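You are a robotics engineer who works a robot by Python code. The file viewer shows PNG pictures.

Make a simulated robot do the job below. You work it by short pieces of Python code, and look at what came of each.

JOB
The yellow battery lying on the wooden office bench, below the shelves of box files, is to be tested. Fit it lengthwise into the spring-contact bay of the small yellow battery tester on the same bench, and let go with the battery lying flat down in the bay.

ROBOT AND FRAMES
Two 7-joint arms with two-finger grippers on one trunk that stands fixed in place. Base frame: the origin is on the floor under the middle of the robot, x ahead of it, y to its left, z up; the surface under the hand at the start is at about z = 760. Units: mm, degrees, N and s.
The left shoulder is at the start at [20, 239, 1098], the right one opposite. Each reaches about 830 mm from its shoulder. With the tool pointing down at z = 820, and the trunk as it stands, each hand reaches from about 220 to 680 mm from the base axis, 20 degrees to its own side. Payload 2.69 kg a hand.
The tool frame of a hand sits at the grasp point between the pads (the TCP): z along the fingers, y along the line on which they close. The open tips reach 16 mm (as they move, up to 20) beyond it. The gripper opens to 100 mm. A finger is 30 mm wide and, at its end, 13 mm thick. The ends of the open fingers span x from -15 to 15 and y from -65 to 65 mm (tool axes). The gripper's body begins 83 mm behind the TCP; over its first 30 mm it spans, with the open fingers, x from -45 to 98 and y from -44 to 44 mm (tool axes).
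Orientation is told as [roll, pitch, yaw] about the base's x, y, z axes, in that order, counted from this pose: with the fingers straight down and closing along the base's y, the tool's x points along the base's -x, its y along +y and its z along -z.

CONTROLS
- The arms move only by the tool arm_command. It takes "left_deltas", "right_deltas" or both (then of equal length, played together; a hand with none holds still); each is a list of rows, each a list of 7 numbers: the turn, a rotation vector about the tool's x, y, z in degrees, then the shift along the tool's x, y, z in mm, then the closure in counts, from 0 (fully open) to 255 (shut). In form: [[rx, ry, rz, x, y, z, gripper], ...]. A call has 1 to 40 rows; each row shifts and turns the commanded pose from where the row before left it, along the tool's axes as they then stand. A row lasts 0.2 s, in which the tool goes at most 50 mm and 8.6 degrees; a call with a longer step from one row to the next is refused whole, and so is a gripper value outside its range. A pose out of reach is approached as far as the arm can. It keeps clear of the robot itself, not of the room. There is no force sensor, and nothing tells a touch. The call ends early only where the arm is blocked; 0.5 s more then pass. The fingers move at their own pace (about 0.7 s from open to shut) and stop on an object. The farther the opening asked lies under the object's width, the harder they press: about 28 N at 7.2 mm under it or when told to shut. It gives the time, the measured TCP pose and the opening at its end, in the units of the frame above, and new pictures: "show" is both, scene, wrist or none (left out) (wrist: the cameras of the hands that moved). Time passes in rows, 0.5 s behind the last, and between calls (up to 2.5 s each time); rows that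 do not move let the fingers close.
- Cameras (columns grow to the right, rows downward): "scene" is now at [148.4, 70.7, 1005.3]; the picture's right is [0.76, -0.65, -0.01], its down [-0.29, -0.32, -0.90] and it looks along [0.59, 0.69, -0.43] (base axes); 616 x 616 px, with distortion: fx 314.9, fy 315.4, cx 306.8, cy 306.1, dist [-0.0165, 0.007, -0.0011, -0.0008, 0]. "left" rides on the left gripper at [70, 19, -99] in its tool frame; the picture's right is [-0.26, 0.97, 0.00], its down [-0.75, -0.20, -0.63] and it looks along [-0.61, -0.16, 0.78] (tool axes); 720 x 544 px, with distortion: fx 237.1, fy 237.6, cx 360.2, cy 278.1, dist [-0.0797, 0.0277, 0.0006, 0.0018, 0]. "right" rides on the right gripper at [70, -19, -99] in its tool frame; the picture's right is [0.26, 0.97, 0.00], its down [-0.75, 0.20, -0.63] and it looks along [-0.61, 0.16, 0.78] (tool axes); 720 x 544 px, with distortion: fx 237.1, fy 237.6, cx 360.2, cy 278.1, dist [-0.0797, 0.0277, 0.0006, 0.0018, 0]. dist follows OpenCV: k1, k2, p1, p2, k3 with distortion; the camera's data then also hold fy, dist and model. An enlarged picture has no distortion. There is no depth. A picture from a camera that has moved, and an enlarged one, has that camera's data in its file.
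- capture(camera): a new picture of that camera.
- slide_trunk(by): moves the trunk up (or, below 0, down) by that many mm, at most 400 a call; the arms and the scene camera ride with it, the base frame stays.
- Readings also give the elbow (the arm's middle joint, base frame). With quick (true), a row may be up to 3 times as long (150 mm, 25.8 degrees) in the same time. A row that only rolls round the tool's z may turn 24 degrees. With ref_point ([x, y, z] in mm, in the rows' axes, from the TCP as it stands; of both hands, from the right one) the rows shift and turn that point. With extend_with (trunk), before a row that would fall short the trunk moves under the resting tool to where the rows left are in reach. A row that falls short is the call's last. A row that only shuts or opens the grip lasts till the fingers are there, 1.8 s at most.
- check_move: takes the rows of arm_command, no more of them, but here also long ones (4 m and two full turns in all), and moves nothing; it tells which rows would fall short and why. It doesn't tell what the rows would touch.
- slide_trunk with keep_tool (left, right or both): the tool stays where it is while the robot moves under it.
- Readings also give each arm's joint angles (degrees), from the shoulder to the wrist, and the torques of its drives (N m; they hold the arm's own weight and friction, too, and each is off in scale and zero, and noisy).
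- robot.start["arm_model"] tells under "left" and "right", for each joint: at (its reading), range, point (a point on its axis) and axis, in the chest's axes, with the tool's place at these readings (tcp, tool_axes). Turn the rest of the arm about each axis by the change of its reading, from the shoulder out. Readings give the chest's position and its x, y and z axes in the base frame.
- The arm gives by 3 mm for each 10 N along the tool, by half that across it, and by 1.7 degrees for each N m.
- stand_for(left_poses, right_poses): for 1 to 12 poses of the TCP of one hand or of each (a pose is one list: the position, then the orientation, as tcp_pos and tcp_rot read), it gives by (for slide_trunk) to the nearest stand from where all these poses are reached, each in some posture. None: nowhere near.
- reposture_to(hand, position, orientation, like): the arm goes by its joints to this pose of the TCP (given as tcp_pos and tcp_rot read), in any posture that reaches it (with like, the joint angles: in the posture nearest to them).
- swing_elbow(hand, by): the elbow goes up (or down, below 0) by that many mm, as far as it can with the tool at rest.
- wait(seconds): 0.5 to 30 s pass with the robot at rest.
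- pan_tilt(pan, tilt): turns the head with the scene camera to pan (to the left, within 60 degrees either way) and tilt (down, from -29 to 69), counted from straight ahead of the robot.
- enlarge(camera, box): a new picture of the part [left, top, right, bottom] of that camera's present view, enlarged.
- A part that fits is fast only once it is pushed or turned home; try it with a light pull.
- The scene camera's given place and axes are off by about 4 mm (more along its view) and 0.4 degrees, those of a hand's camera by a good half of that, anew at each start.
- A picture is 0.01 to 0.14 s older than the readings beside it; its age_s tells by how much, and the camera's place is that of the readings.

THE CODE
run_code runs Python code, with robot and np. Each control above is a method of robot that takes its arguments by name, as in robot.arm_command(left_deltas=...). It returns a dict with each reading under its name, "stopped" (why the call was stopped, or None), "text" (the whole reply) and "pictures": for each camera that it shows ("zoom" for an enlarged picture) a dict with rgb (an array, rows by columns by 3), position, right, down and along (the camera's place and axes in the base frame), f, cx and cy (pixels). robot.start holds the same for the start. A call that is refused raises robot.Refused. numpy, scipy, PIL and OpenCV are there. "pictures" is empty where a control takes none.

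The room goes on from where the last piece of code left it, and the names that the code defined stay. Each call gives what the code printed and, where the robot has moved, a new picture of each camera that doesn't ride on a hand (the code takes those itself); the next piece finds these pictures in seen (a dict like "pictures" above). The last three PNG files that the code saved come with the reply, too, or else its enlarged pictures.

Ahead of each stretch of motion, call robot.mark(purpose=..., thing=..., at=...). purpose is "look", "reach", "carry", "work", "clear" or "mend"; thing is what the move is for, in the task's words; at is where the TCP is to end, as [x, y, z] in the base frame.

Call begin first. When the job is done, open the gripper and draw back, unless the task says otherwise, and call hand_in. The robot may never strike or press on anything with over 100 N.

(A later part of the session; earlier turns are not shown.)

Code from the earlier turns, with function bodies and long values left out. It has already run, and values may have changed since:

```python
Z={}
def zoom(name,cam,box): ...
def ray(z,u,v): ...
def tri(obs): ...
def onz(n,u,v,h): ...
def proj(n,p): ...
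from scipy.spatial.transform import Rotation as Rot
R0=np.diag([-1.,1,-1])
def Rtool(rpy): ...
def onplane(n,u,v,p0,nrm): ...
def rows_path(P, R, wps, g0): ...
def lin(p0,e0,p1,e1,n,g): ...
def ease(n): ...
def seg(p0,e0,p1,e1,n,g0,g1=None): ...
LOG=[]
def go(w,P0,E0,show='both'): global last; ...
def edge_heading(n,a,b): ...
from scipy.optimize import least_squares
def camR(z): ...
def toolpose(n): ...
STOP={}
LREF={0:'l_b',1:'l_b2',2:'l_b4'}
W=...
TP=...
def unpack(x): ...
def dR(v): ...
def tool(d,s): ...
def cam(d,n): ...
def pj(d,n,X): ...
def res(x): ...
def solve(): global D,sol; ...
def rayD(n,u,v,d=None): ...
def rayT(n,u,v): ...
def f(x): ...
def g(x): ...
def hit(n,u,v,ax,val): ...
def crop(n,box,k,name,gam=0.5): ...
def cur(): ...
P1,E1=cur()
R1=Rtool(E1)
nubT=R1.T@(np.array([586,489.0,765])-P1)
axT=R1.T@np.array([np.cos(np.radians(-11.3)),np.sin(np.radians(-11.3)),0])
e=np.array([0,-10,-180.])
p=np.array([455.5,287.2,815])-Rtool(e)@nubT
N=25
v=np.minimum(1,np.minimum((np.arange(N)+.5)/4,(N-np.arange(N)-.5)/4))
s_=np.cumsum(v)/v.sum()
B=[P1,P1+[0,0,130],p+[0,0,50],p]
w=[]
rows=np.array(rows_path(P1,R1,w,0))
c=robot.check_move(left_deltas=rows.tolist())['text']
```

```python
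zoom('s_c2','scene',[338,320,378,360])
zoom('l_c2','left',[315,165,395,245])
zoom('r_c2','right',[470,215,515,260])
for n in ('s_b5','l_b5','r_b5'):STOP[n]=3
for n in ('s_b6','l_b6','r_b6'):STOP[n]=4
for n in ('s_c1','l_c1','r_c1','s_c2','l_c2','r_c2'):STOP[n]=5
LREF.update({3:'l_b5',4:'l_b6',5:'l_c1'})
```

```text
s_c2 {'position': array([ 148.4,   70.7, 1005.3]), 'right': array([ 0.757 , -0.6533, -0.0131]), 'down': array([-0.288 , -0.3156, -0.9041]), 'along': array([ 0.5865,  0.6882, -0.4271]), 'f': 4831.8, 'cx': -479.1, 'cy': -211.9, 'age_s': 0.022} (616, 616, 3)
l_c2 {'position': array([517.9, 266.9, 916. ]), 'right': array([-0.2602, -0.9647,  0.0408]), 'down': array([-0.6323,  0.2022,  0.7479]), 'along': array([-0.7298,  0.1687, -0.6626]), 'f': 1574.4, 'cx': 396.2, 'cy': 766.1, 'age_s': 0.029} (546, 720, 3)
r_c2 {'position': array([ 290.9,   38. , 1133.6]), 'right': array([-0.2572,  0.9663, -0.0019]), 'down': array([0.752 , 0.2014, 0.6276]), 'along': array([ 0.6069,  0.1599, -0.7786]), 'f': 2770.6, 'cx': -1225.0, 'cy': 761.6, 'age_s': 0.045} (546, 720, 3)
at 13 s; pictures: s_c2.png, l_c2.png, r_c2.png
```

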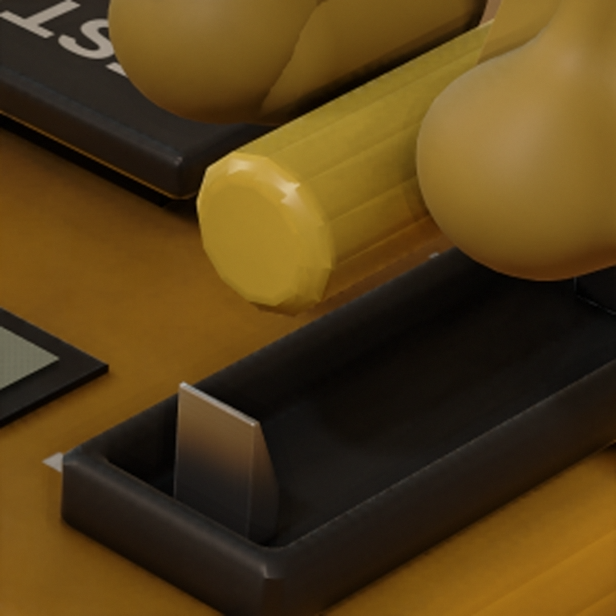

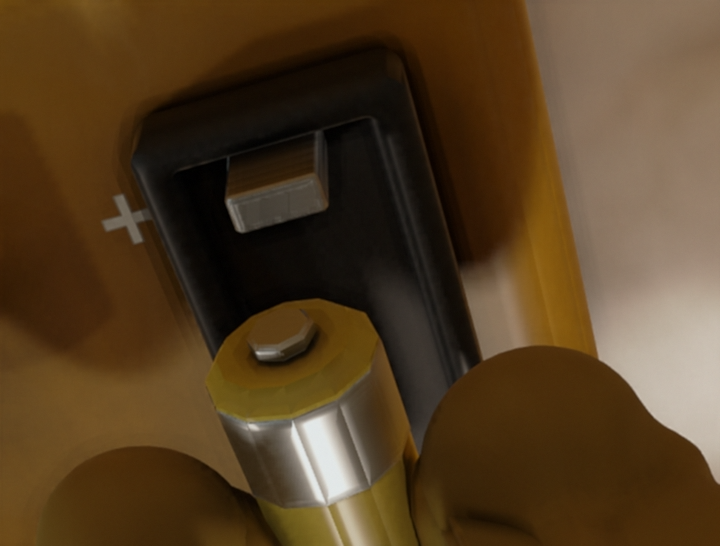

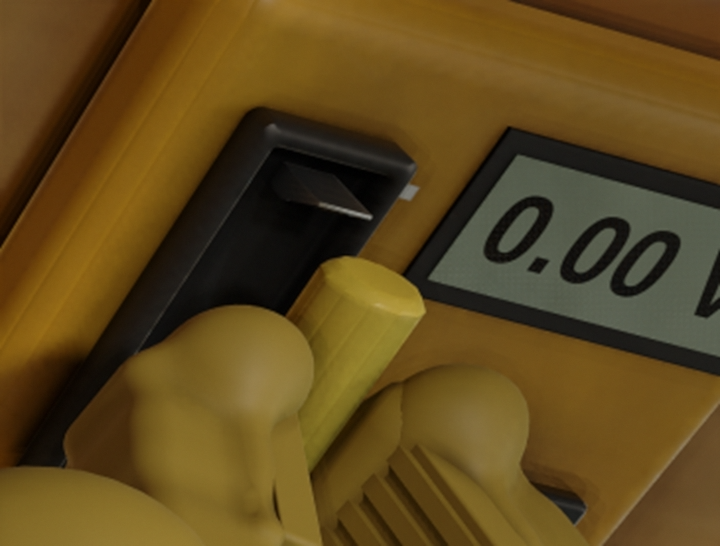

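```python
W['sprA']+=[('s_c2',182,384),('r_c2',372,218)];W['sprB']+=[('s_c2',255,422),('r_c2',320,206)]
W['lcdA']+=[('s_c2',108,368),('r_c2',402,277)];W['lcdB']+=[('r_c2',509,127),('s_c1',48,430)]
W['plB']+=[('l_c2',226,203)];W['plC']+=[('l_c2',318,178)];W['plD']+=[('l_c2',328,207)];W['plA']+=[('l_c2',239,233)]
W['mark']=[('l_bay',510,384),('l_c2',127,218)]
W['lcdC']=[('l_t',515,216),('r_t',489,279),('l_c1',94,398),('r_c1',581,317)]
W['nub1']+=[('s_b5',157,312),('l_b5',265,133),('r_b5',398,308)]
TP2=[((1,1),[('l_b6',444,385),('l_c1',466,434),('s_b6',156,38),('r_b6',518,486)]),((1,-1),[('l_b6',153,441),('l_c1',260,473),('s_c1',328,3),('r_c1',419,506)]),
((-1,1),[('l_b6',478,522),('l_c1',492,531),('r_b6',460,538)]),((-1,-1),[('s_c1',250,12),('r_c1',489,445)])]
NUB=[('l_c2',280,327,2),('l_b6',268,145,5),('s_b6',160,315,5)]
NEG=[('s_c2',253,237,2),('r_c2',378,280,4)]
SIL=[('s_c2',240,152),('s_c2',480,27),('s_c2',300,312),('l_c2',207,383),('l_c2',245,475),('l_c2',378,335),('l_c2',415,450),('l_c1',437,440),('l_c1',384,455),('r_c2',320,268),('r_c2',287,313),('r_c2',425,312),('r_c2',345,430)]
def unpack(x):
    d={};i=0
    for c in 'slr': d[c]=x[i:i+6];i+=6
    for s in LREF: d['L',s]=x[i:i+6];d['R',s]=x[i+6:i+12];i+=12
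    for k in ['pad','pad2','bn','bm']: d[k]=x[i:i+3];i+=3
    d['rad']=x[i:i+1];i+=1
    for k in W: d[k]=x[i:i+3];i+=3
    return d
def res(x):
    d=unpack(x);o=[d['s']/[2.5,2.5,4,.3,.3,.3],d['l']/[1.5,1.5,2,.2,.2,.2],d['r']/[1.5,1.5,2,.2,.2,.2]]
    TT={s:tool(d,s) for s in LREF};CC={}
    def cm(n):
        key=(n[0],STOP[n])
        if key not in CC:CC[key]=cam(d,n)
        return CC[key]
    def pp(n,X):
        p,Rc=cm(n);q=(X-p)@Rc;z=Z[n];return np.array([z['cx']+z['f']*q[0]/q[2],z['cy']+z['f']*q[1]/q[2]])
    for s in LREF:o+=[d['L',s]/[.5,.5,.5,.08,.08,.08],d['R',s]/[.3,.3,.3,.06,.06,.06]]
    for k in W:
        for n,u,v in W[k]:o.append((pp(n,d[k])-[u,v])/2)
    for key,T in (('pad',TP),('pad2',TP2)):
      for (sx,sy),ob in T:
        for n,u,v in ob:
            pt,Rt=TT[STOP[n]];o.append((pp(n,pt+Rt@(d[key]*[sx,sy,1]))-[u,v])/3)
    for key,T in (('bn',NUB),('bm',NEG)):
        for n,u,v,sg in T:
            pt,Rt=TT[STOP[n]];o.append((pp(n,pt+Rt@d[key])-[u,v])/sg)
    for n,u,v in SIL:
        pt,Rt=TT[STOP[n]];p,Rc=cm(n);z=Z[n];w=Rc@[(u-z['cx'])/z['f'],(v-z['cy'])/z['f'],1]
        m=np.cross(w,Rt@(d['bn']-d['bm']));m/=np.linalg.norm(m);o.append([(abs((pt+Rt@d['bn']-p)@m)-d['rad'][0])/0.2])
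    return np.concatenate(o)
def solve():
    global D,sol
    x0=np.concatenate([np.zeros(18+12*len(LREF)),[10,22,-19],[10,13,-19],[24.5,0,12.3],[-24.5,0,21],[7]]+[tri(W[k])[0] for k in W])
    sol=least_squares(res,x0,loss='soft_l1',max_nfev=40);D=unpack(sol.x)
    sd=unpack(np.sqrt(np.diag(np.linalg.inv(sol.jac.T@sol.jac))))
    print('cost',sol.cost,len(sol.fun),np.abs(sol.fun).max())
    for k in D:
        if k[0]!='R':print(k,D[k].round(2),sd[k].round(2))
solve()
pt,Rt=tool(D,5);print('nub',pt+Rt@D['bn'],'neg',pt+Rt@D['bm'],'len',np.linalg.norm(D['bn']-D['bm']),'tool',pt)
print(sol.fun[-len(SIL)-10:].round(1))
```

```text
cost 54.47869639141206 277 5.147670044936632
s [-1.06 -2.15  3.03  0.2   0.06 -0.02] [1.15 1.67 2.13 0.13 0.11 0.2 ]
l [ 2.53 -0.25 -0.33 -0.06 -0.26  0.01] [0.36 0.95 1.12 0.13 0.17 0.13]
r [ 0.89 -0.83 -0.42  0.23  0.13  0.21] [1.35 1.36 1.55 0.18 0.14 0.18]
('L', 0) [ 0.14 -0.5   0.11 -0.04 -0.02 -0.02] [0.47 0.73 0.49 0.09 0.08 0.08]
('L', 1) [-0.72  0.05  0.24 -0.01  0.01  0.  ] [0.45 0.35 0.43 0.08 0.08 0.08]
('L', 2) [ 0.12  0.05 -0.26  0.   -0.   -0.  ] [0.38 0.35 0.42 0.08 0.08 0.08]
('L', 3) [ 0.11  0.2  -0.    0.   -0.   -0.  ] [0.4  0.39 0.46 0.08 0.08 0.08]
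('L', 4) [-0.03  0.04  0.14 -0.   -0.    0.  ] [0.44 0.44 0.42 0.08 0.08 0.08]
('L', 5) [ 0.19 -0.11 -0.27 -0.02 -0.    0.  ] [0.48 0.44 0.51 0.08 0.08 0.08]
pad [ 10.22  22.69 -18.91] [0.19 0.23 1.44]
pad2 [  9.92  15.56 -20.99] [0.23 0.18 1.42]
bn [25.29 -0.07 13.15] [0.38 0.2  1.6 ]
bm [-22.15  -0.3   22.46] [0.63 0.41 1.56]
rad [6.72] [0.09]
nub0 [543.09 451.95 765.45] [0.99 1.02 1.73]
nub1 [585.2  489.72 764.77] [0.47 0.36 1.56]
lcdA [416.87 310.39 785.29] [0.52 0.5  1.57]
lcdB [391.48 310.45 785.1 ] [0.51 0.5  1.57]
sprA [403.61 290.57 798.45] [0.5  0.48 1.54]
sprB [403.58 282.72 798.61] [0.51 0.49 1.55]
plA [454.54 290.25 796.75] [0.48 0.44 1.55]
plB [457.46 290.29 796.98] [0.49 0.44 1.55]
plC [457.36 282.59 797.15] [0.49 0.44 1.55]
plD [454.55 282.77 796.73] [0.49 0.45 1.55]
mark [452.38 301.92 784.96] [0.48 0.46 1.62]
lcdC [417.06 365.87 785.25] [0.51 0.67 1.63]
nub [455.1174835  286.32368009 813.29861077] neg [406.78956897 286.84012573 812.11060468] len 48.345272755993854 tool [432.40642342 286.34180264 830.52182152]
[ 0.2  0.2  0.  -1.  -0.7  0.   0.5  1.4  0.4  0.2 -0.7  0.  -0.5 -0.3
  0.3  0.1  0.3 -4.6 -1.1  1.1  2.4 -0.1  1.7]
at 13 s; pictures: none, as the robot has not moved
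```

```python
def bat_target(s,nub,tilt,head=-0.15):
    # tool pose (true frame) that puts the nub at 'nub', plus end lower by 'tilt'
    pt,Rt=tool(D,s);a=Rt@(D['bn']-D['bm']);a/=np.linalg.norm(a)
    t,h=np.radians([tilt,head]);b=np.array([np.cos(t)*np.cos(h),np.cos(t)*np.sin(h),-np.sin(t)])
    m=np.cross(a,b);Rn=Rot.from_rotvec(m/np.linalg.norm(m)*np.arcsin(np.linalg.norm(m))).as_matrix()@Rt
    return np.array(nub)-Rn@D['bn'],Rn
def state(s):
    pt,Rt=tool(D,s);n=pt+Rt@D['bn'];m=pt+Rt@D['bm'];a=n-m
    return n,m,np.degrees(np.arcsin(-a[2]/np.linalg.norm(a))),np.degrees(np.arctan2(a[1],a[0]))
def run(w,s,show='both'):
    global last
    pt,Rt=tool(D,s)
    r=robot.arm_command(left_deltas=rows_path(pt,Rt,w,0),show=show);last=r;LOG.append(r)
    print({k:r[k] for k in r if k.startswith('left') or k in('stopped','time')});return r
n0,m0,t0,h0=state(5);print(n0,m0,t0,h0)
n1=np.array([452.3,286.6,797.8]);w=[]
for t in ease(7):
    tx=min(1,t*1.6)
    nb=np.array([n0[0]+(n1[0]-n0[0])*tx,n0[1]+(n1[1]-n0[1])*tx,n0[2]+(n1[2]-n0[2])*t])
    w.append((*bat_target(5,nb,t0+(11-t0)*t,h0+(-0.15-h0)*t),255))
print(w[-1][0],Rot.from_matrix(w[-1][1]@R0).as_euler('xyz',degrees=True))
robot.mark(purpose='carry',thing='yellow battery',at=[*map(float,w[-1][0].round(1))])
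r=run(w,5)
zoom('s_d','scene',[338,324,378,364])
zoom('l_d','left',[315,165,395,245])
zoom('r_d','right',[465,215,510,260])
for n in ('s_d','l_d','r_d'):STOP[n]=6
LREF[6]='l_d'
```

```text
[455.1174835  286.32368009 813.29861077] [406.78956897 286.84012573 812.11060468] -1.40809189757016 -0.6122554578869711
[433.82072487 286.41175532 819.50051894] [  -0.25682875  -22.10559706 -179.82465157]
{'stopped': None, 'time': 15.2, 'left_tcp_pos': [435.8, 286.9, 819.1], 'left_tcp_rot': [-0.2, -22.0, -179.7], 'left_opening': 12.4, 'left_joint angles': [117.5, 30.0, 27.6, 89.2, -44.4, -66.1, -154.2], 'left_joint torques': [15.44, -2.65, 4.28, -3.24, 0.06, -0.3, 0.13], 'left_elbow': [286.9, 387.3, 1206.7], "left joints allow a turn about the tool's z of": [20.0, -280.0]}
s_d {'position': array([ 148.6,   70.7, 1005.3]), 'right': array([ 0.757 , -0.6533, -0.0132]), 'down': array([-0.2881, -0.3157, -0.9041]), 'along': array([ 0.5865,  0.6882, -0.4272]), 'f': 4831.8, 'cx': -479.1, 'cy': -273.5, 'age_s': 0.023} (616, 616, 3)
l_d {'position': array([536.7, 267.9, 884.5]), 'right': array([-0.2359, -0.9673,  0.093 ]), 'down': array([-0.4606,  0.1956,  0.8658]), 'along': array([-0.8556,  0.1614, -0.4918]), 'f': 1574.4, 'cx': 396.2, 'cy': 766.1, 'age_s': 0.029} (546, 720, 3)
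r_d {'position': array([ 291. ,   38.1, 1133.5]), 'right': array([-0.2572,  0.9663, -0.002 ]), 'down': array([0.7521, 0.2014, 0.6275]), 'along': array([ 0.6068,  0.1599, -0.7786]), 'f': 2770.6, 'cx': -1162.3, 'cy': 760.4, 'age_s': 0.045} (546, 720, 3)
at 15 s; pictures: scene, s_d.png, l_d.png, r_d.png
```

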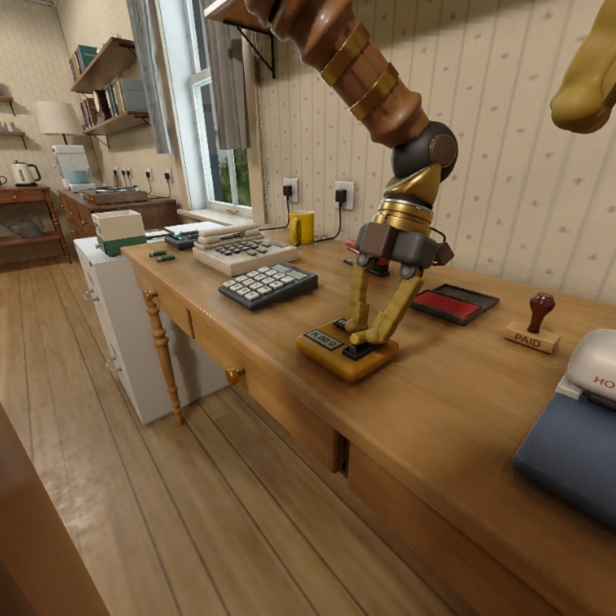

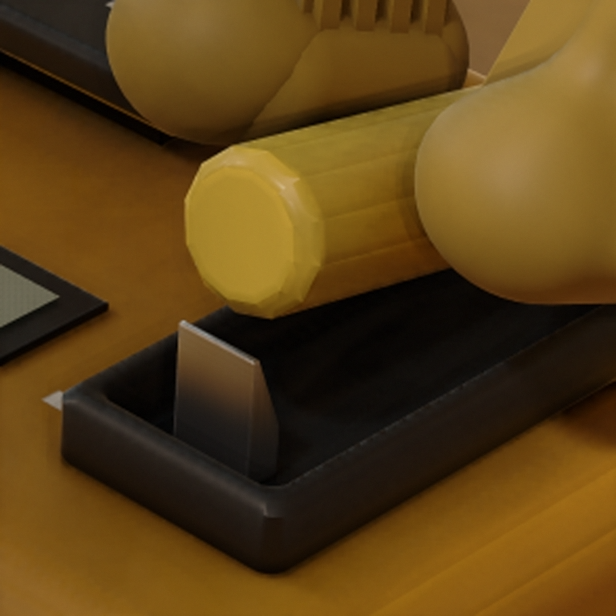

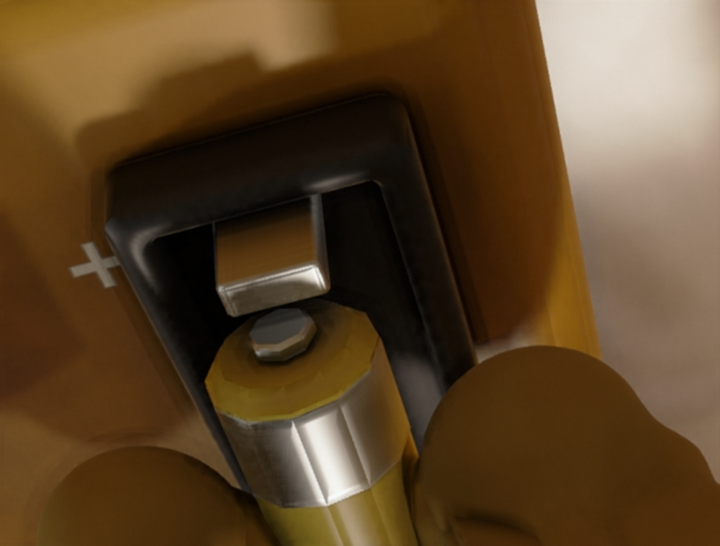

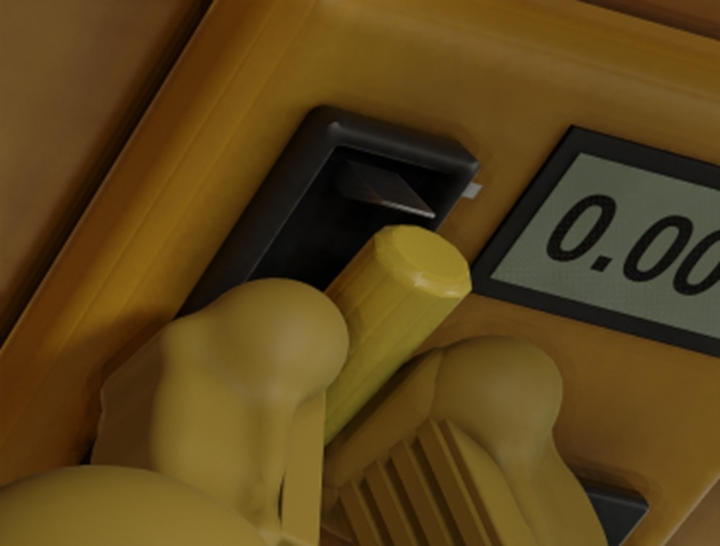

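```python
W['sprA']+=[('s_d',181,321),('r_d',434,216)];W['sprB']+=[('s_d',254,359),('r_d',382,204)]
W['lcdA']+=[('s_d',108,306),('r_d',464,275)];W['lcdB']+=[('r_d',571,125)]
W['plB']+=[('l_d',219,289)];W['plC']+=[('l_d',320,263)];W['plD']+=[('l_d',329,291)];W['plA']+=[('l_d',232,317)]
W['mark']+=[('l_d',95,265)]
NUB+=[('l_d',280,329,2)];NEG+=[('s_d',241,231,2),('r_d',425,253,3)]
SIL=[s for s in SIL if s!=('l_c1',437,440)]
SIL+=[('s_d',240,144),('s_d',470,88),('s_d',280,317),('s_d',450,270),('l_d',207,383),('l_d',245,475),('l_d',378,335),('l_d',415,450),('r_d',376,235),('r_d',325,290),('r_d',468,293),('r_d',390,380)]
solve()
print(state(6));print(sol.fun[-len(SIL)-16:].round(1))
```

```text
cost 63.73936522363357 330 5.036046261203031
s [-0.8  -2.21  3.09  0.2   0.03 -0.01] [1.11 1.51 2.06 0.13 0.11 0.2 ]
l [ 2.54 -0.12 -0.44 -0.06 -0.27  0.  ] [0.37 0.83 1.03 0.13 0.17 0.13]
r [ 1.07 -1.16 -0.6   0.19  0.11  0.22] [1.3  1.41 1.54 0.17 0.14 0.18]
('L', 0) [ 0.14 -0.56  0.1  -0.04 -0.02 -0.02] [0.47 0.76 0.49 0.09 0.08 0.08]
('L', 1) [-0.73  0.05  0.21 -0.01  0.01  0.  ] [0.44 0.34 0.42 0.08 0.08 0.08]
('L', 2) [ 0.14  0.03 -0.28  0.   -0.   -0.  ] [0.39 0.35 0.43 0.08 0.08 0.08]
('L', 3) [ 0.11  0.2  -0.    0.   -0.   -0.  ] [0.4  0.39 0.46 0.08 0.08 0.08]
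('L', 4) [-0.04  0.08  0.17 -0.   -0.    0.  ] [0.44 0.44 0.42 0.08 0.08 0.08]
('L', 5) [ 0.13 -0.16 -0.36 -0.01 -0.01  0.01] [0.35 0.34 0.4  0.08 0.08 0.08]
('L', 6) [ 0.07  0.05  0.08 -0.01  0.   -0.  ] [0.39 0.34 0.38 0.08 0.08 0.08]
pad [ 10.21  22.68 -19.1 ] [0.18 0.23 1.26]
pad2 [  9.91  15.54 -21.18] [0.22 0.18 1.23]
bn [25.03 -0.21 13.42] [0.34 0.17 1.33]
bm [-22.67   0.16  21.79] [0.51 0.29 1.29]
rad [6.83] [0.07]
nub0 [543.06 451.86 765.63] [0.93 0.94 1.48]
nub1 [585.19 489.7  764.93] [0.45 0.35 1.36]
lcdA [416.5  309.98 785.79] [0.65 0.61 1.36]
lcdB [391.49 310.36 785.29] [0.49 0.43 1.3 ]
sprA [403.63 290.5  798.66] [0.48 0.41 1.28]
sprB [403.68 282.73 798.74] [0.51 0.44 1.29]
plA [454.5  290.2  796.99] [0.42 0.35 1.27]
plB [457.46 290.21 797.15] [0.43 0.36 1.27]
plC [457.4  282.53 797.23] [0.43 0.35 1.27]
plD [454.51 282.68 796.93] [0.43 0.35 1.27]
mark [452.39 301.97 785.24] [0.44 0.38 1.33]
lcdC [417.08 365.78 785.42] [0.49 0.62 1.37]
(array([452.90922633, 286.99129067, 797.77783908]), array([405.54559001, 286.42279675, 807.87948009]), np.float64(12.038723320988861), np.float64(0.6876739342066394))
[ 0.   0.7 -0.  -0.9 -0.3  0.5  0.  -0.3  0.6  0.7  0.6 -0.2  0.5  1.5
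  1.7  0.4 -1.7  0.1 -0.7 -0.9 -0.  -0.2 -0.6 -0.2  0.3  1.6 -0.6  1.6
  0.2  0.5  0.9  1.2 -0.9 -0.  -0.2 -0.6 -0.6  0.9 -0.2  1. ]
at 15 s; pictures: none, as the robot has not moved
```

```python
n0,m0,t0,h0=state(6)
key=[(454.0-0.5,286.7,797.2,11.3),(454.0,286.6,796.7,10),(454.1,286.5,796.4,8),(454.2,286.5,796.2,5.8),(454.3,286.5,796.0,3.6),(454.3,286.5,795.7,1.6),(454.3,286.5,795.3,0.2),(454.3,286.5,795.0,-0.5)]
w=[(*bat_target(6,k[:3],k[3],h0+(0-h0)*min(1,(i+1)/3)),255) for i,k in enumerate(key)]
print(w[-1][0],Rot.from_matrix(w[-1][1]@R0).as_euler('xyz',degrees=True))
robot.mark(purpose='work',thing='yellow battery into the spring-contact bay',at=[*map(float,w[-1][0].round(1))])
r=run(w,6)
zoom('s_e','scene',[338,324,378,364])
zoom('l_e','left',[315,165,395,245])
zoom('r_e','right',[465,215,510,260])
for n in ('s_e','l_e','r_e'):STOP[n]=7
LREF[7]='l_e'
print(state(7))
```

```text
[431.81223478 286.38479328 812.35080471] [ -0.24245126  -9.4508546  179.60433337]
{'stopped': None, 'time': 17.2, 'left_tcp_pos': [431.0, 285.5, 812.6], 'left_tcp_rot': [-0.2, -9.5, 179.8], 'left_opening': 12.4, 'left_joint angles': [123.6, 32.6, 23.6, 101.8, -55.0, -50.5, -145.1], 'left_joint torques': [13.23, -2.93, 3.67, -2.19, 0.09, -0.35, 0.05], 'left_elbow': [265.2, 404.0, 1230.2], "left joints allow a turn about the tool's z of": [30.0, -290.0]}
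s_e {'position': array([ 148.5,   70.6, 1005.2]), 'right': array([ 0.757 , -0.6533, -0.0132]), 'down': array([-0.2881, -0.3156, -0.9041]), 'along': array([ 0.5865,  0.6882, -0.4271]), 'f': 4831.8, 'cx': -479.1, 'cy': -273.5, 'age_s': 0.023} (616, 616, 3)
l_e {'position': array([518.4, 266.9, 898. ]), 'right': array([-0.257 , -0.9655,  0.0405]), 'down': array([-0.6357,  0.2005,  0.7454]), 'along': array([-0.7279,  0.1658, -0.6653]), 'f': 1574.4, 'cx': 396.2, 'cy': 766.1, 'age_s': 0.03} (546, 720, 3)
r_e {'position': array([ 291. ,   38. , 1133.5]), 'right': array([-0.2571,  0.9663, -0.0018]), 'down': array([0.7522, 0.2013, 0.6274]), 'along': array([ 0.6067,  0.16  , -0.7787]), 'f': 2770.6, 'cx': -1162.3, 'cy': 760.4, 'age_s': 0.045} (546, 720, 3)
(array([455.43965953, 286.29559384, 795.09898607]), array([407.009603  , 286.04985807, 794.71217857]), np.float64(-0.45760180399080175), np.float64(0.2907182593547675))
at 17 s; pictures: scene, s_e.png, l_e.png, r_e.png
```

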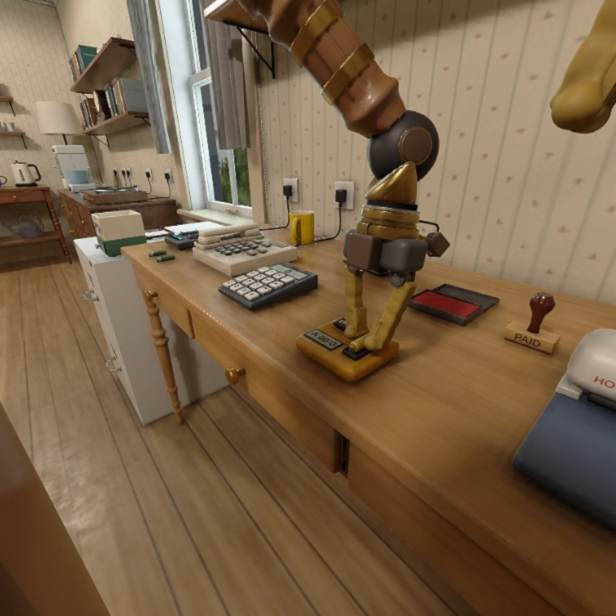

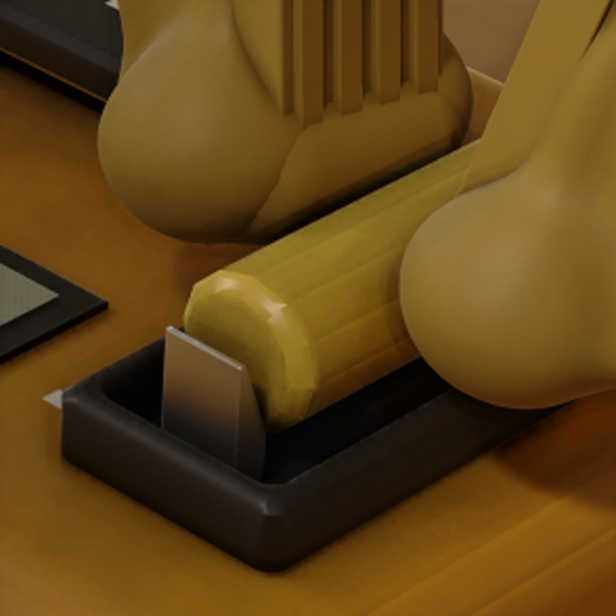

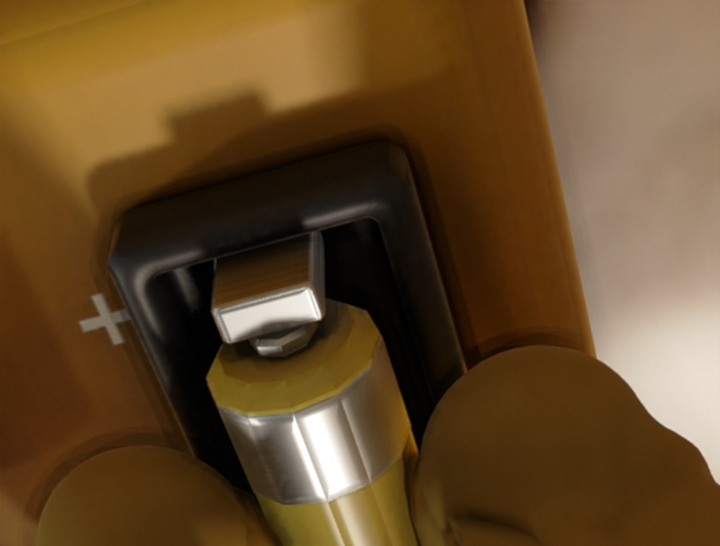

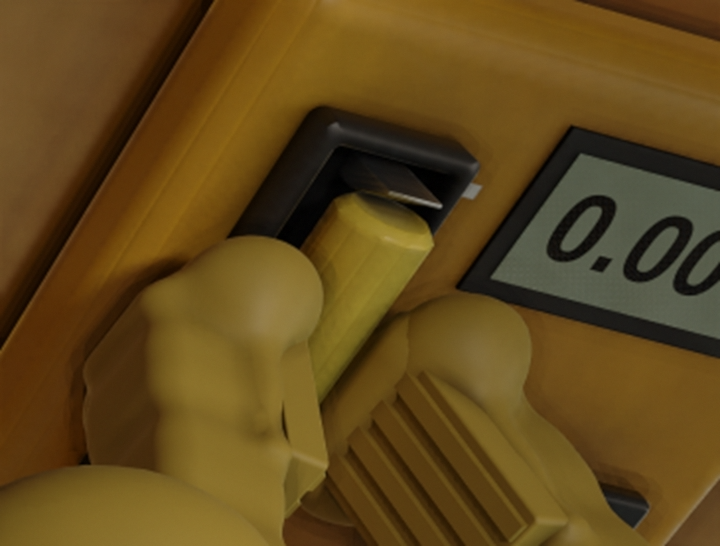

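```python
W['lcdA']+=[('s_e',108,304),('r_e',464,275)];W['lcdB']+=[('r_e',571,126)]
W['plB']+=[('l_e',213,311)];W['plC']+=[('l_e',314,286)];W['plD']+=[('l_e',324,320)];W['plA']+=[('l_e',226,344)]
W['mark']+=[('l_e',105,320)]
SIL+=[('s_e',225,270),('s_e',475,141),('s_e',300,422),('s_e',415,359),('l_e',207,379),('l_e',245,473),('l_e',380,335),('l_e',414,440),('r_e',335,200),('r_e',303,247),('r_e',432,248),('r_e',345,367)]
solve();print(state(7));print(sol.fun[-12:].round(1))
print('floor',hit('s_plus',268,357,0,D['plA'][0]),hit('s_plus',339,391,0,D['plA'][0]))
print('spring',hit('s_e',168,326,2,798.7),hit('s_e',241,365,2,798.7))
print('wall',hit('s_e',400,403,1,278.0),hit('s_e',130,360,1,297.5))
crop('s_e',(120,230,600,520),2,'c1.png',0.55)
```

```text
cost 76.03009039073585 370 6.975526979923643
s [-0.46 -2.1   3.19  0.24  0.01 -0.05] [1.09 1.54 2.04 0.13 0.11 0.19]
l [ 2.55  0.14 -0.5  -0.07 -0.27  0.  ] [0.35 0.84 1.04 0.13 0.16 0.13]
r [ 0.99 -0.93 -0.73  0.13  0.1   0.14] [1.26 1.31 1.54 0.16 0.14 0.16]
('L', 0) [ 0.17 -0.43  0.09 -0.04 -0.02 -0.01] [0.48 0.67 0.49 0.09 0.08 0.08]
('L', 1) [-0.73  0.09  0.18 -0.    0.01  0.01] [0.44 0.34 0.42 0.08 0.08 0.08]
('L', 2) [ 0.14  0.01 -0.27  0.   -0.   -0.  ] [0.39 0.34 0.42 0.08 0.08 0.08]
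('L', 3) [ 0.11  0.17  0.01  0.   -0.   -0.  ] [0.4  0.39 0.46 0.08 0.08 0.08]
('L', 4) [-0.02  0.06  0.16 -0.   -0.    0.  ] [0.44 0.44 0.42 0.08 0.08 0.08]
('L', 5) [ 0.4  -0.09 -0.76 -0.   -0.02  0.02] [0.39 0.3  0.48 0.08 0.08 0.08]
('L', 6) [ 0.24  0.11 -0.27 -0.01 -0.01  0.01] [0.44 0.29 0.45 0.08 0.08 0.08]
('L', 7) [-0.74 -0.13  1.11 -0.    0.02 -0.03] [0.42 0.29 0.55 0.08 0.08 0.09]
pad [ 10.19  22.63 -19.51] [0.18 0.23 1.27]
pad2 [  9.89  15.51 -21.61] [0.22 0.18 1.24]
bn [24.92 -0.18 13.08] [0.34 0.17 1.34]
bm [-22.66   0.11  21.27] [0.51 0.29 1.3 ]
rad [6.79] [0.06]
nub0 [543.23 451.93 765.93] [0.94 0.93 1.49]
nub1 [585.24 489.65 765.33] [0.45 0.35 1.36]
lcdA [415.77 309.01 786.82] [0.73 0.66 1.4 ]
lcdB [391.91 310.39 785.3 ] [0.5  0.39 1.31]
sprA [403.97 290.54 798.74] [0.49 0.37 1.29]
sprB [404.03 282.78 798.82] [0.52 0.41 1.3 ]
plA [454.82 290.27 797.13] [0.44 0.31 1.28]
plB [457.79 290.26 797.28] [0.44 0.31 1.28]
plC [457.72 282.57 797.37] [0.45 0.3  1.28]
plD [454.79 282.72 797.1 ] [0.45 0.3  1.28]
mark [452.67 302.02 785.39] [0.45 0.33 1.34]
lcdC [417.34 365.81 785.47] [0.5  0.58 1.38]
(array([454.63552692, 286.12458339, 796.55727958]), array([406.35391853, 285.97863944, 796.34510502]), np.float64(-0.2517847542655642), np.float64(0.1731911416636403))
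[-0.  -1.5 -1.3 -0.5 -1.1 -0.1  0.5  0.4 -0.6 -0.   0.9 -1.7]
floor [454.8 290.  786.7] [454.8 282.5 786.7]
spring [402.6 290.7 798.7] [402.6 283.  798.7]
wall [416.5 278.  791.6] [406.  297.5 790.9]
at 17 s; pictures: c1.png
```

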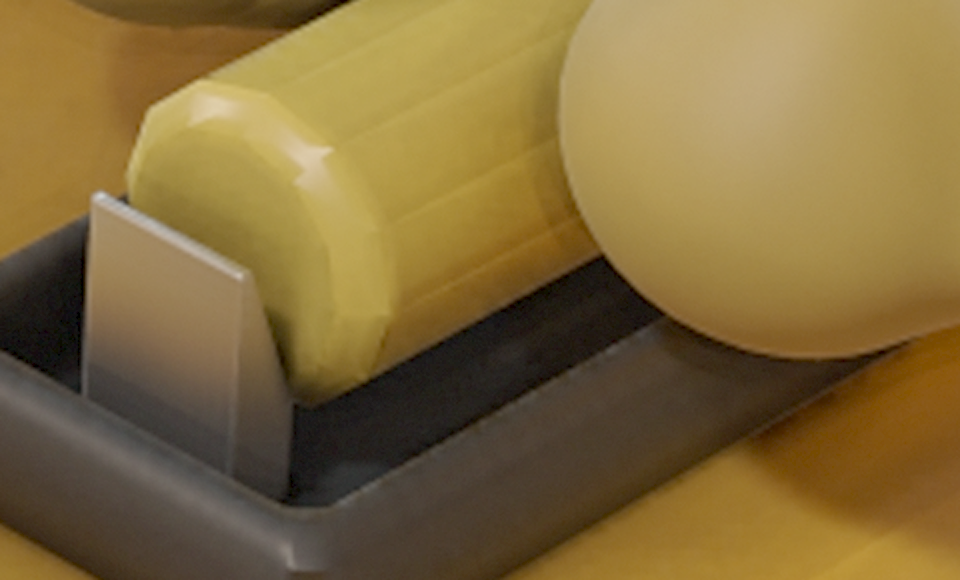

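```python
pt,Rt=tool(D,7)
w=[(pt+np.array([0,0.4,-3.5])*t,Rt,255) for t in ease(3)]
robot.mark(purpose='work',thing='yellow battery into the spring-contact bay',at=[431.0,285.9,809.1])
r=run(w,7)
zoom('s_f2','scene',[338,324,378,364])
zoom('l_f','left',[315,165,395,245])
zoom('r_f','right',[465,215,510,260])
for n in ('s_f2','l_f','r_f'):STOP[n]=8
LREF[8]='l_f'
print(state(8))
```

```text
{'stopped': None, 'time': 18.0, 'left_tcp_pos': [431.5, 285.9, 812.0], 'left_tcp_rot': [-0.2, -9.5, 179.8], 'left_opening': 12.4, 'left_joint angles': [123.4, 32.5, 23.6, 101.7, -55.0, -50.4, -145.1], 'left_joint torques': [10.97, -3.33, 2.73, -2.14, 0.05, 0.18, 0.01], 'left_elbow': [267.8, 398.7, 1229.4], "left joints allow a turn about the tool's z of": [30.0, -290.0]}
s_f2 {'position': array([ 148. ,   70.4, 1005.4]), 'right': array([ 0.757 , -0.6533, -0.0129]), 'down': array([-0.2875, -0.3154, -0.9044]), 'along': array([ 0.5867,  0.6883, -0.4266]), 'f': 4831.8, 'cx': -479.1, 'cy': -273.5, 'age_s': 0.04} (616, 616, 3)
l_f {'position': array([518.1, 267.3, 897.2]), 'right': array([-0.2582, -0.9653,  0.0398]), 'down': array([-0.6353,  0.2007,  0.7458]), 'along': array([-0.7278,  0.1673, -0.6651]), 'f': 1574.4, 'cx': 396.2, 'cy': 766.1, 'age_s': 0.046} (546, 720, 3)
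r_f {'position': array([ 290.3,   37.7, 1133.8]), 'right': array([-0.2572,  0.9663, -0.0018]), 'down': array([0.7516, 0.2012, 0.6281]), 'along': array([ 0.6074,  0.1602, -0.7781]), 'f': 2770.6, 'cx': -1162.3, 'cy': 760.4, 'age_s': 0.029} (546, 720, 3)
(array([455.08791139, 286.82791069, 794.68083325]), array([406.80625221, 286.71731082, 794.4590668 ]), np.float64(-0.2631674109788591), np.float64(0.13124849010188303))
at 18 s; pictures: scene, s_f2.png, l_f.png, r_f.png
```

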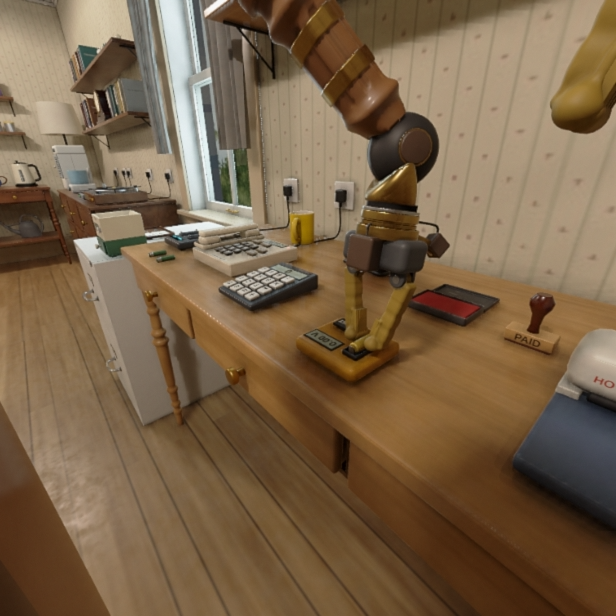

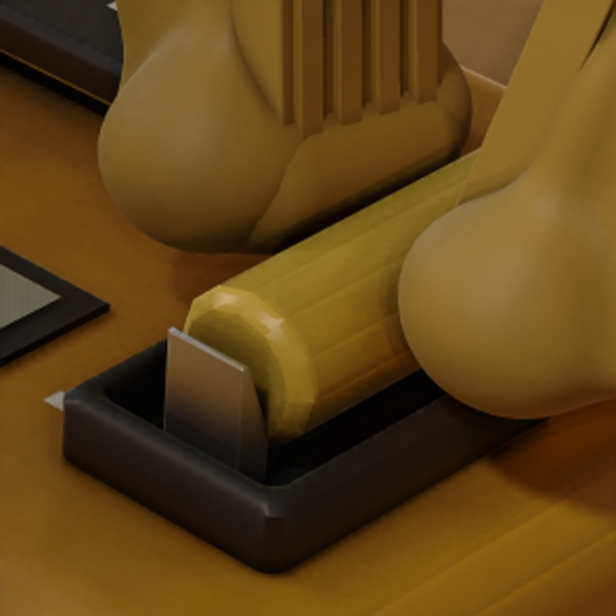

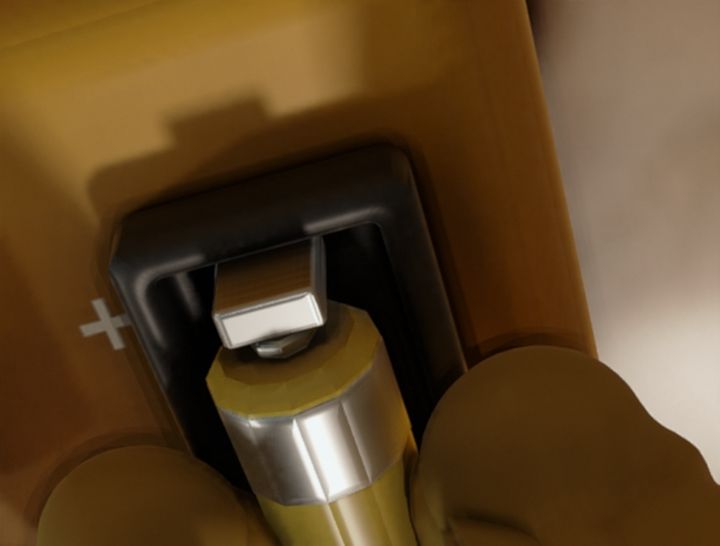

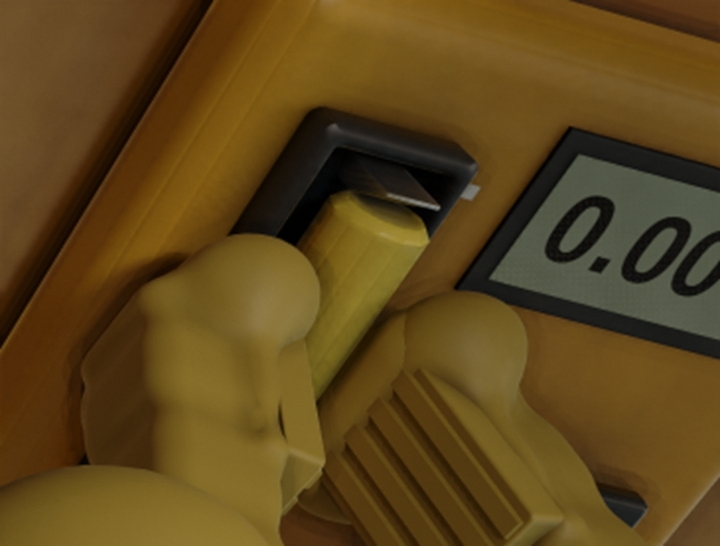

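```python
P1,E1=cur();R1=Rtool(E1)
Pcmd=P1+[0,0,-2.9]   # the aim lies under the measured pose
p=np.array([430.5,286.0,829.5]);e=np.array([0,0,179.9])
w=[(Pcmd,R1,196),(Pcmd+[0,0,1.5],R1,196)]+seg(Pcmd+[0,0,1.5],E1,p,e,4,196)
robot.mark(purpose='clear',thing='yellow battery',at=[*map(float,p)])
r=go(w,Pcmd,E1)
zoom('s_g','scene',[338,324,378,364])
zoom('l_g','left',[295,135,425,285])
zoom('r_g','right',[465,215,510,260])
for n in ('s_g','l_g','r_g'):STOP[n]=9
LREF[9]='l_g'
```

```text
{'stopped': None, 'time': 20.0, 'left_tcp_pos': [431.5, 288.2, 829.5], 'left_tcp_rot': [0.0, 0.1, 179.9], 'left_opening': 22.9, 'left_joint angles': [131.4, 32.7, 18.2, 111.2, -63.5, -39.8, -136.4], 'left_joint torques': [13.29, -3.64, 4.32, -3.1, 0.0, 0.02, 0.06], 'left_elbow': [245.5, 403.0, 1259.8], "left joints allow a turn about the tool's z of": [40.0, -310.0], 'chest position': [18.5, 0.4, 1098.8]}
s_g {'position': array([ 148.5,   70.7, 1005.2]), 'right': array([ 0.757 , -0.6533, -0.0131]), 'down': array([-0.2881, -0.3157, -0.9041]), 'along': array([ 0.5865,  0.6882, -0.4272]), 'f': 4831.8, 'cx': -479.1, 'cy': -273.5, 'age_s': 0.04} (616, 616, 3)
l_g {'position': array([502. , 268.4, 926.9]), 'right': array([-2.585e-01, -9.660e-01, -9.000e-04]), 'down': array([-0.7516,  0.2006,  0.6284]), 'along': array([-0.6069,  0.1632, -0.7779]), 'f': 837.7, 'cx': 361.5, 'cy': 522.0, 'age_s': 0.047} (546, 720, 3)
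r_g {'position': array([ 291. ,   38.1, 1133.5]), 'right': array([-0.2572,  0.9663, -0.002 ]), 'down': array([0.7523, 0.2015, 0.6273]), 'along': array([ 0.6066,  0.1598, -0.7788]), 'f': 2770.6, 'cx': -1162.3, 'cy': 760.4, 'age_s': 0.029} (546, 720, 3)
at 20 s; pictures: scene, s_g.png, l_g.png, r_g.png
```

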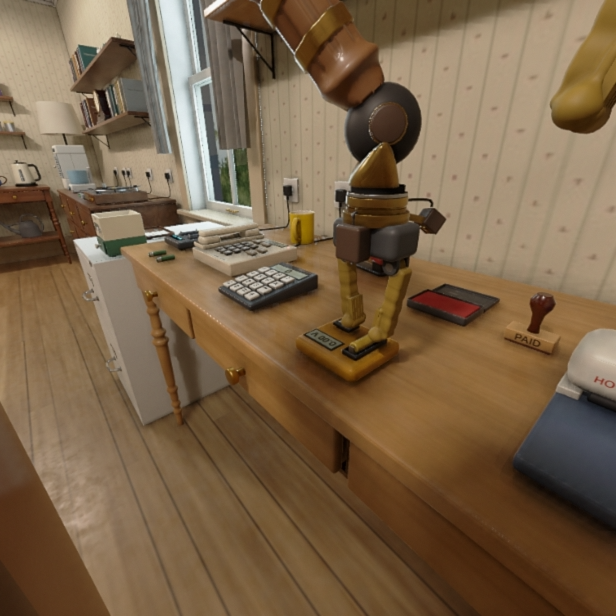

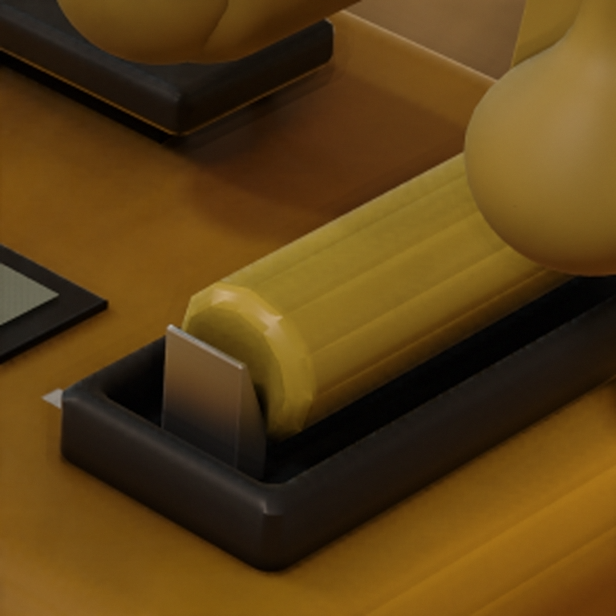

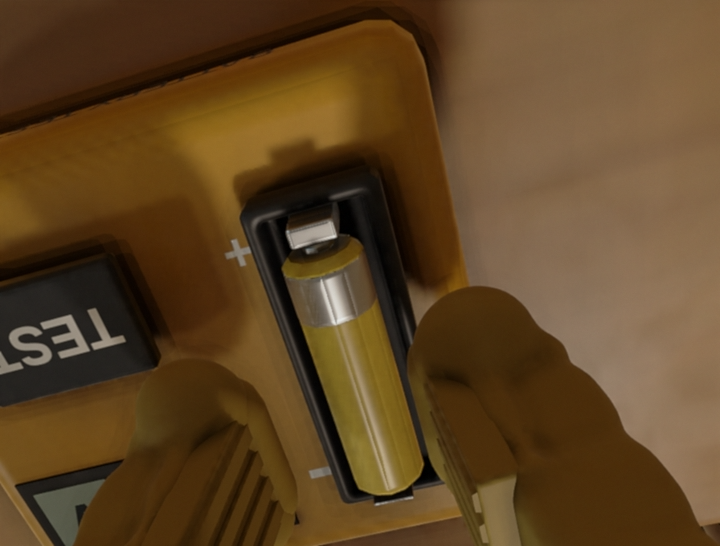

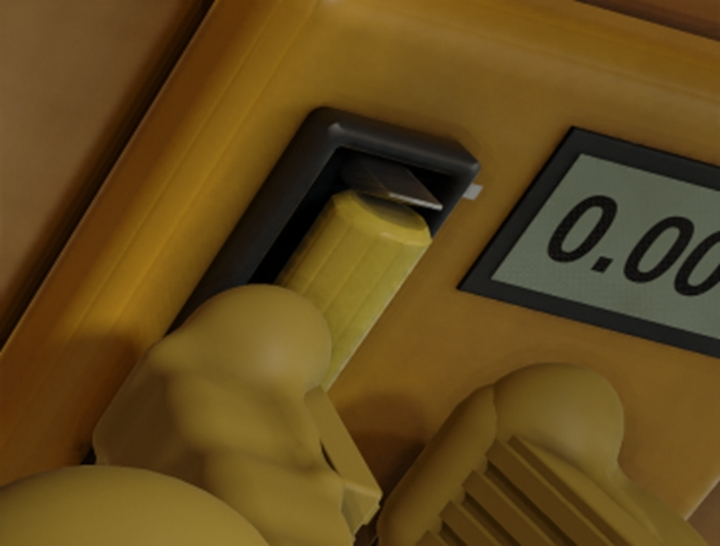

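```python
P1,E1=cur();R1=Rtool(E1);print(tool(D,9)[0])
p=np.array([430.8,286.5,816.0])
w=[(P1,R1,255),(np.array([431.0,286.8,826.5]),R1,255),(np.array([430.8,286.5,822.5]),R1,255),(np.array([430.8,286.5,819.5]),R1,255),(np.array([430.8,286.5,817.3]),R1,255),(p,R1,255)]
robot.mark(purpose='work',thing='yellow battery down into the bay',at=[*map(float,p)])
r=go(w,P1,E1)
zoom('s_h','scene',[338,324,378,364])
zoom('l_h','left',[295,135,425,285])
zoom('r_h','right',[465,215,510,260])
for n in ('s_h','l_h','r_h'):STOP[n]=10
LREF[10]='l_h'
```

```text
[432.01417323 287.27537299 828.26210492]
{'stopped': None, 'time': 21.7, 'left_tcp_pos': [430.8, 286.6, 817.5], 'left_tcp_rot': [0.0, 0.1, 179.9], 'left_opening': 0.0, 'left_joint angles': [129.7, 32.0, 17.8, 110.8, -64.4, -38.0, -135.6], 'left_joint torques': [11.3, -3.01, 2.91, -2.09, -0.1, 0.26, 0.11], 'left_elbow': [250.8, 399.9, 1252.4], "left joints allow a turn about the tool's z of": [40.0, -320.0], 'chest position': [18.0, 0.2, 1098.9]}
s_h {'position': array([ 148.1,   70.6, 1005.3]), 'right': array([ 0.757 , -0.6533, -0.0129]), 'down': array([-0.2877, -0.3155, -0.9043]), 'along': array([ 0.5866,  0.6883, -0.4268]), 'f': 4831.8, 'cx': -479.1, 'cy': -273.5, 'age_s': 0.024} (616, 616, 3)
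l_h {'position': array([500.4, 267.1, 916.5]), 'right': array([-0.2601, -0.9655, -0.0038]), 'down': array([-0.7517,  0.2001,  0.6284]), 'along': array([-0.6061,  0.1663, -0.7778]), 'f': 837.7, 'cx': 361.5, 'cy': 522.0, 'age_s': 0.03} (546, 720, 3)
r_h {'position': array([ 290.5,   37.9, 1133.7]), 'right': array([-0.2572,  0.9663, -0.0019]), 'down': array([0.7518, 0.2013, 0.6279]), 'along': array([ 0.6072,  0.16  , -0.7783]), 'f': 2770.6, 'cx': -1162.3, 'cy': 760.4, 'age_s': 0.046} (546, 720, 3)
at 22 s; pictures: scene, s_h.png, l_h.png, r_h.png
```

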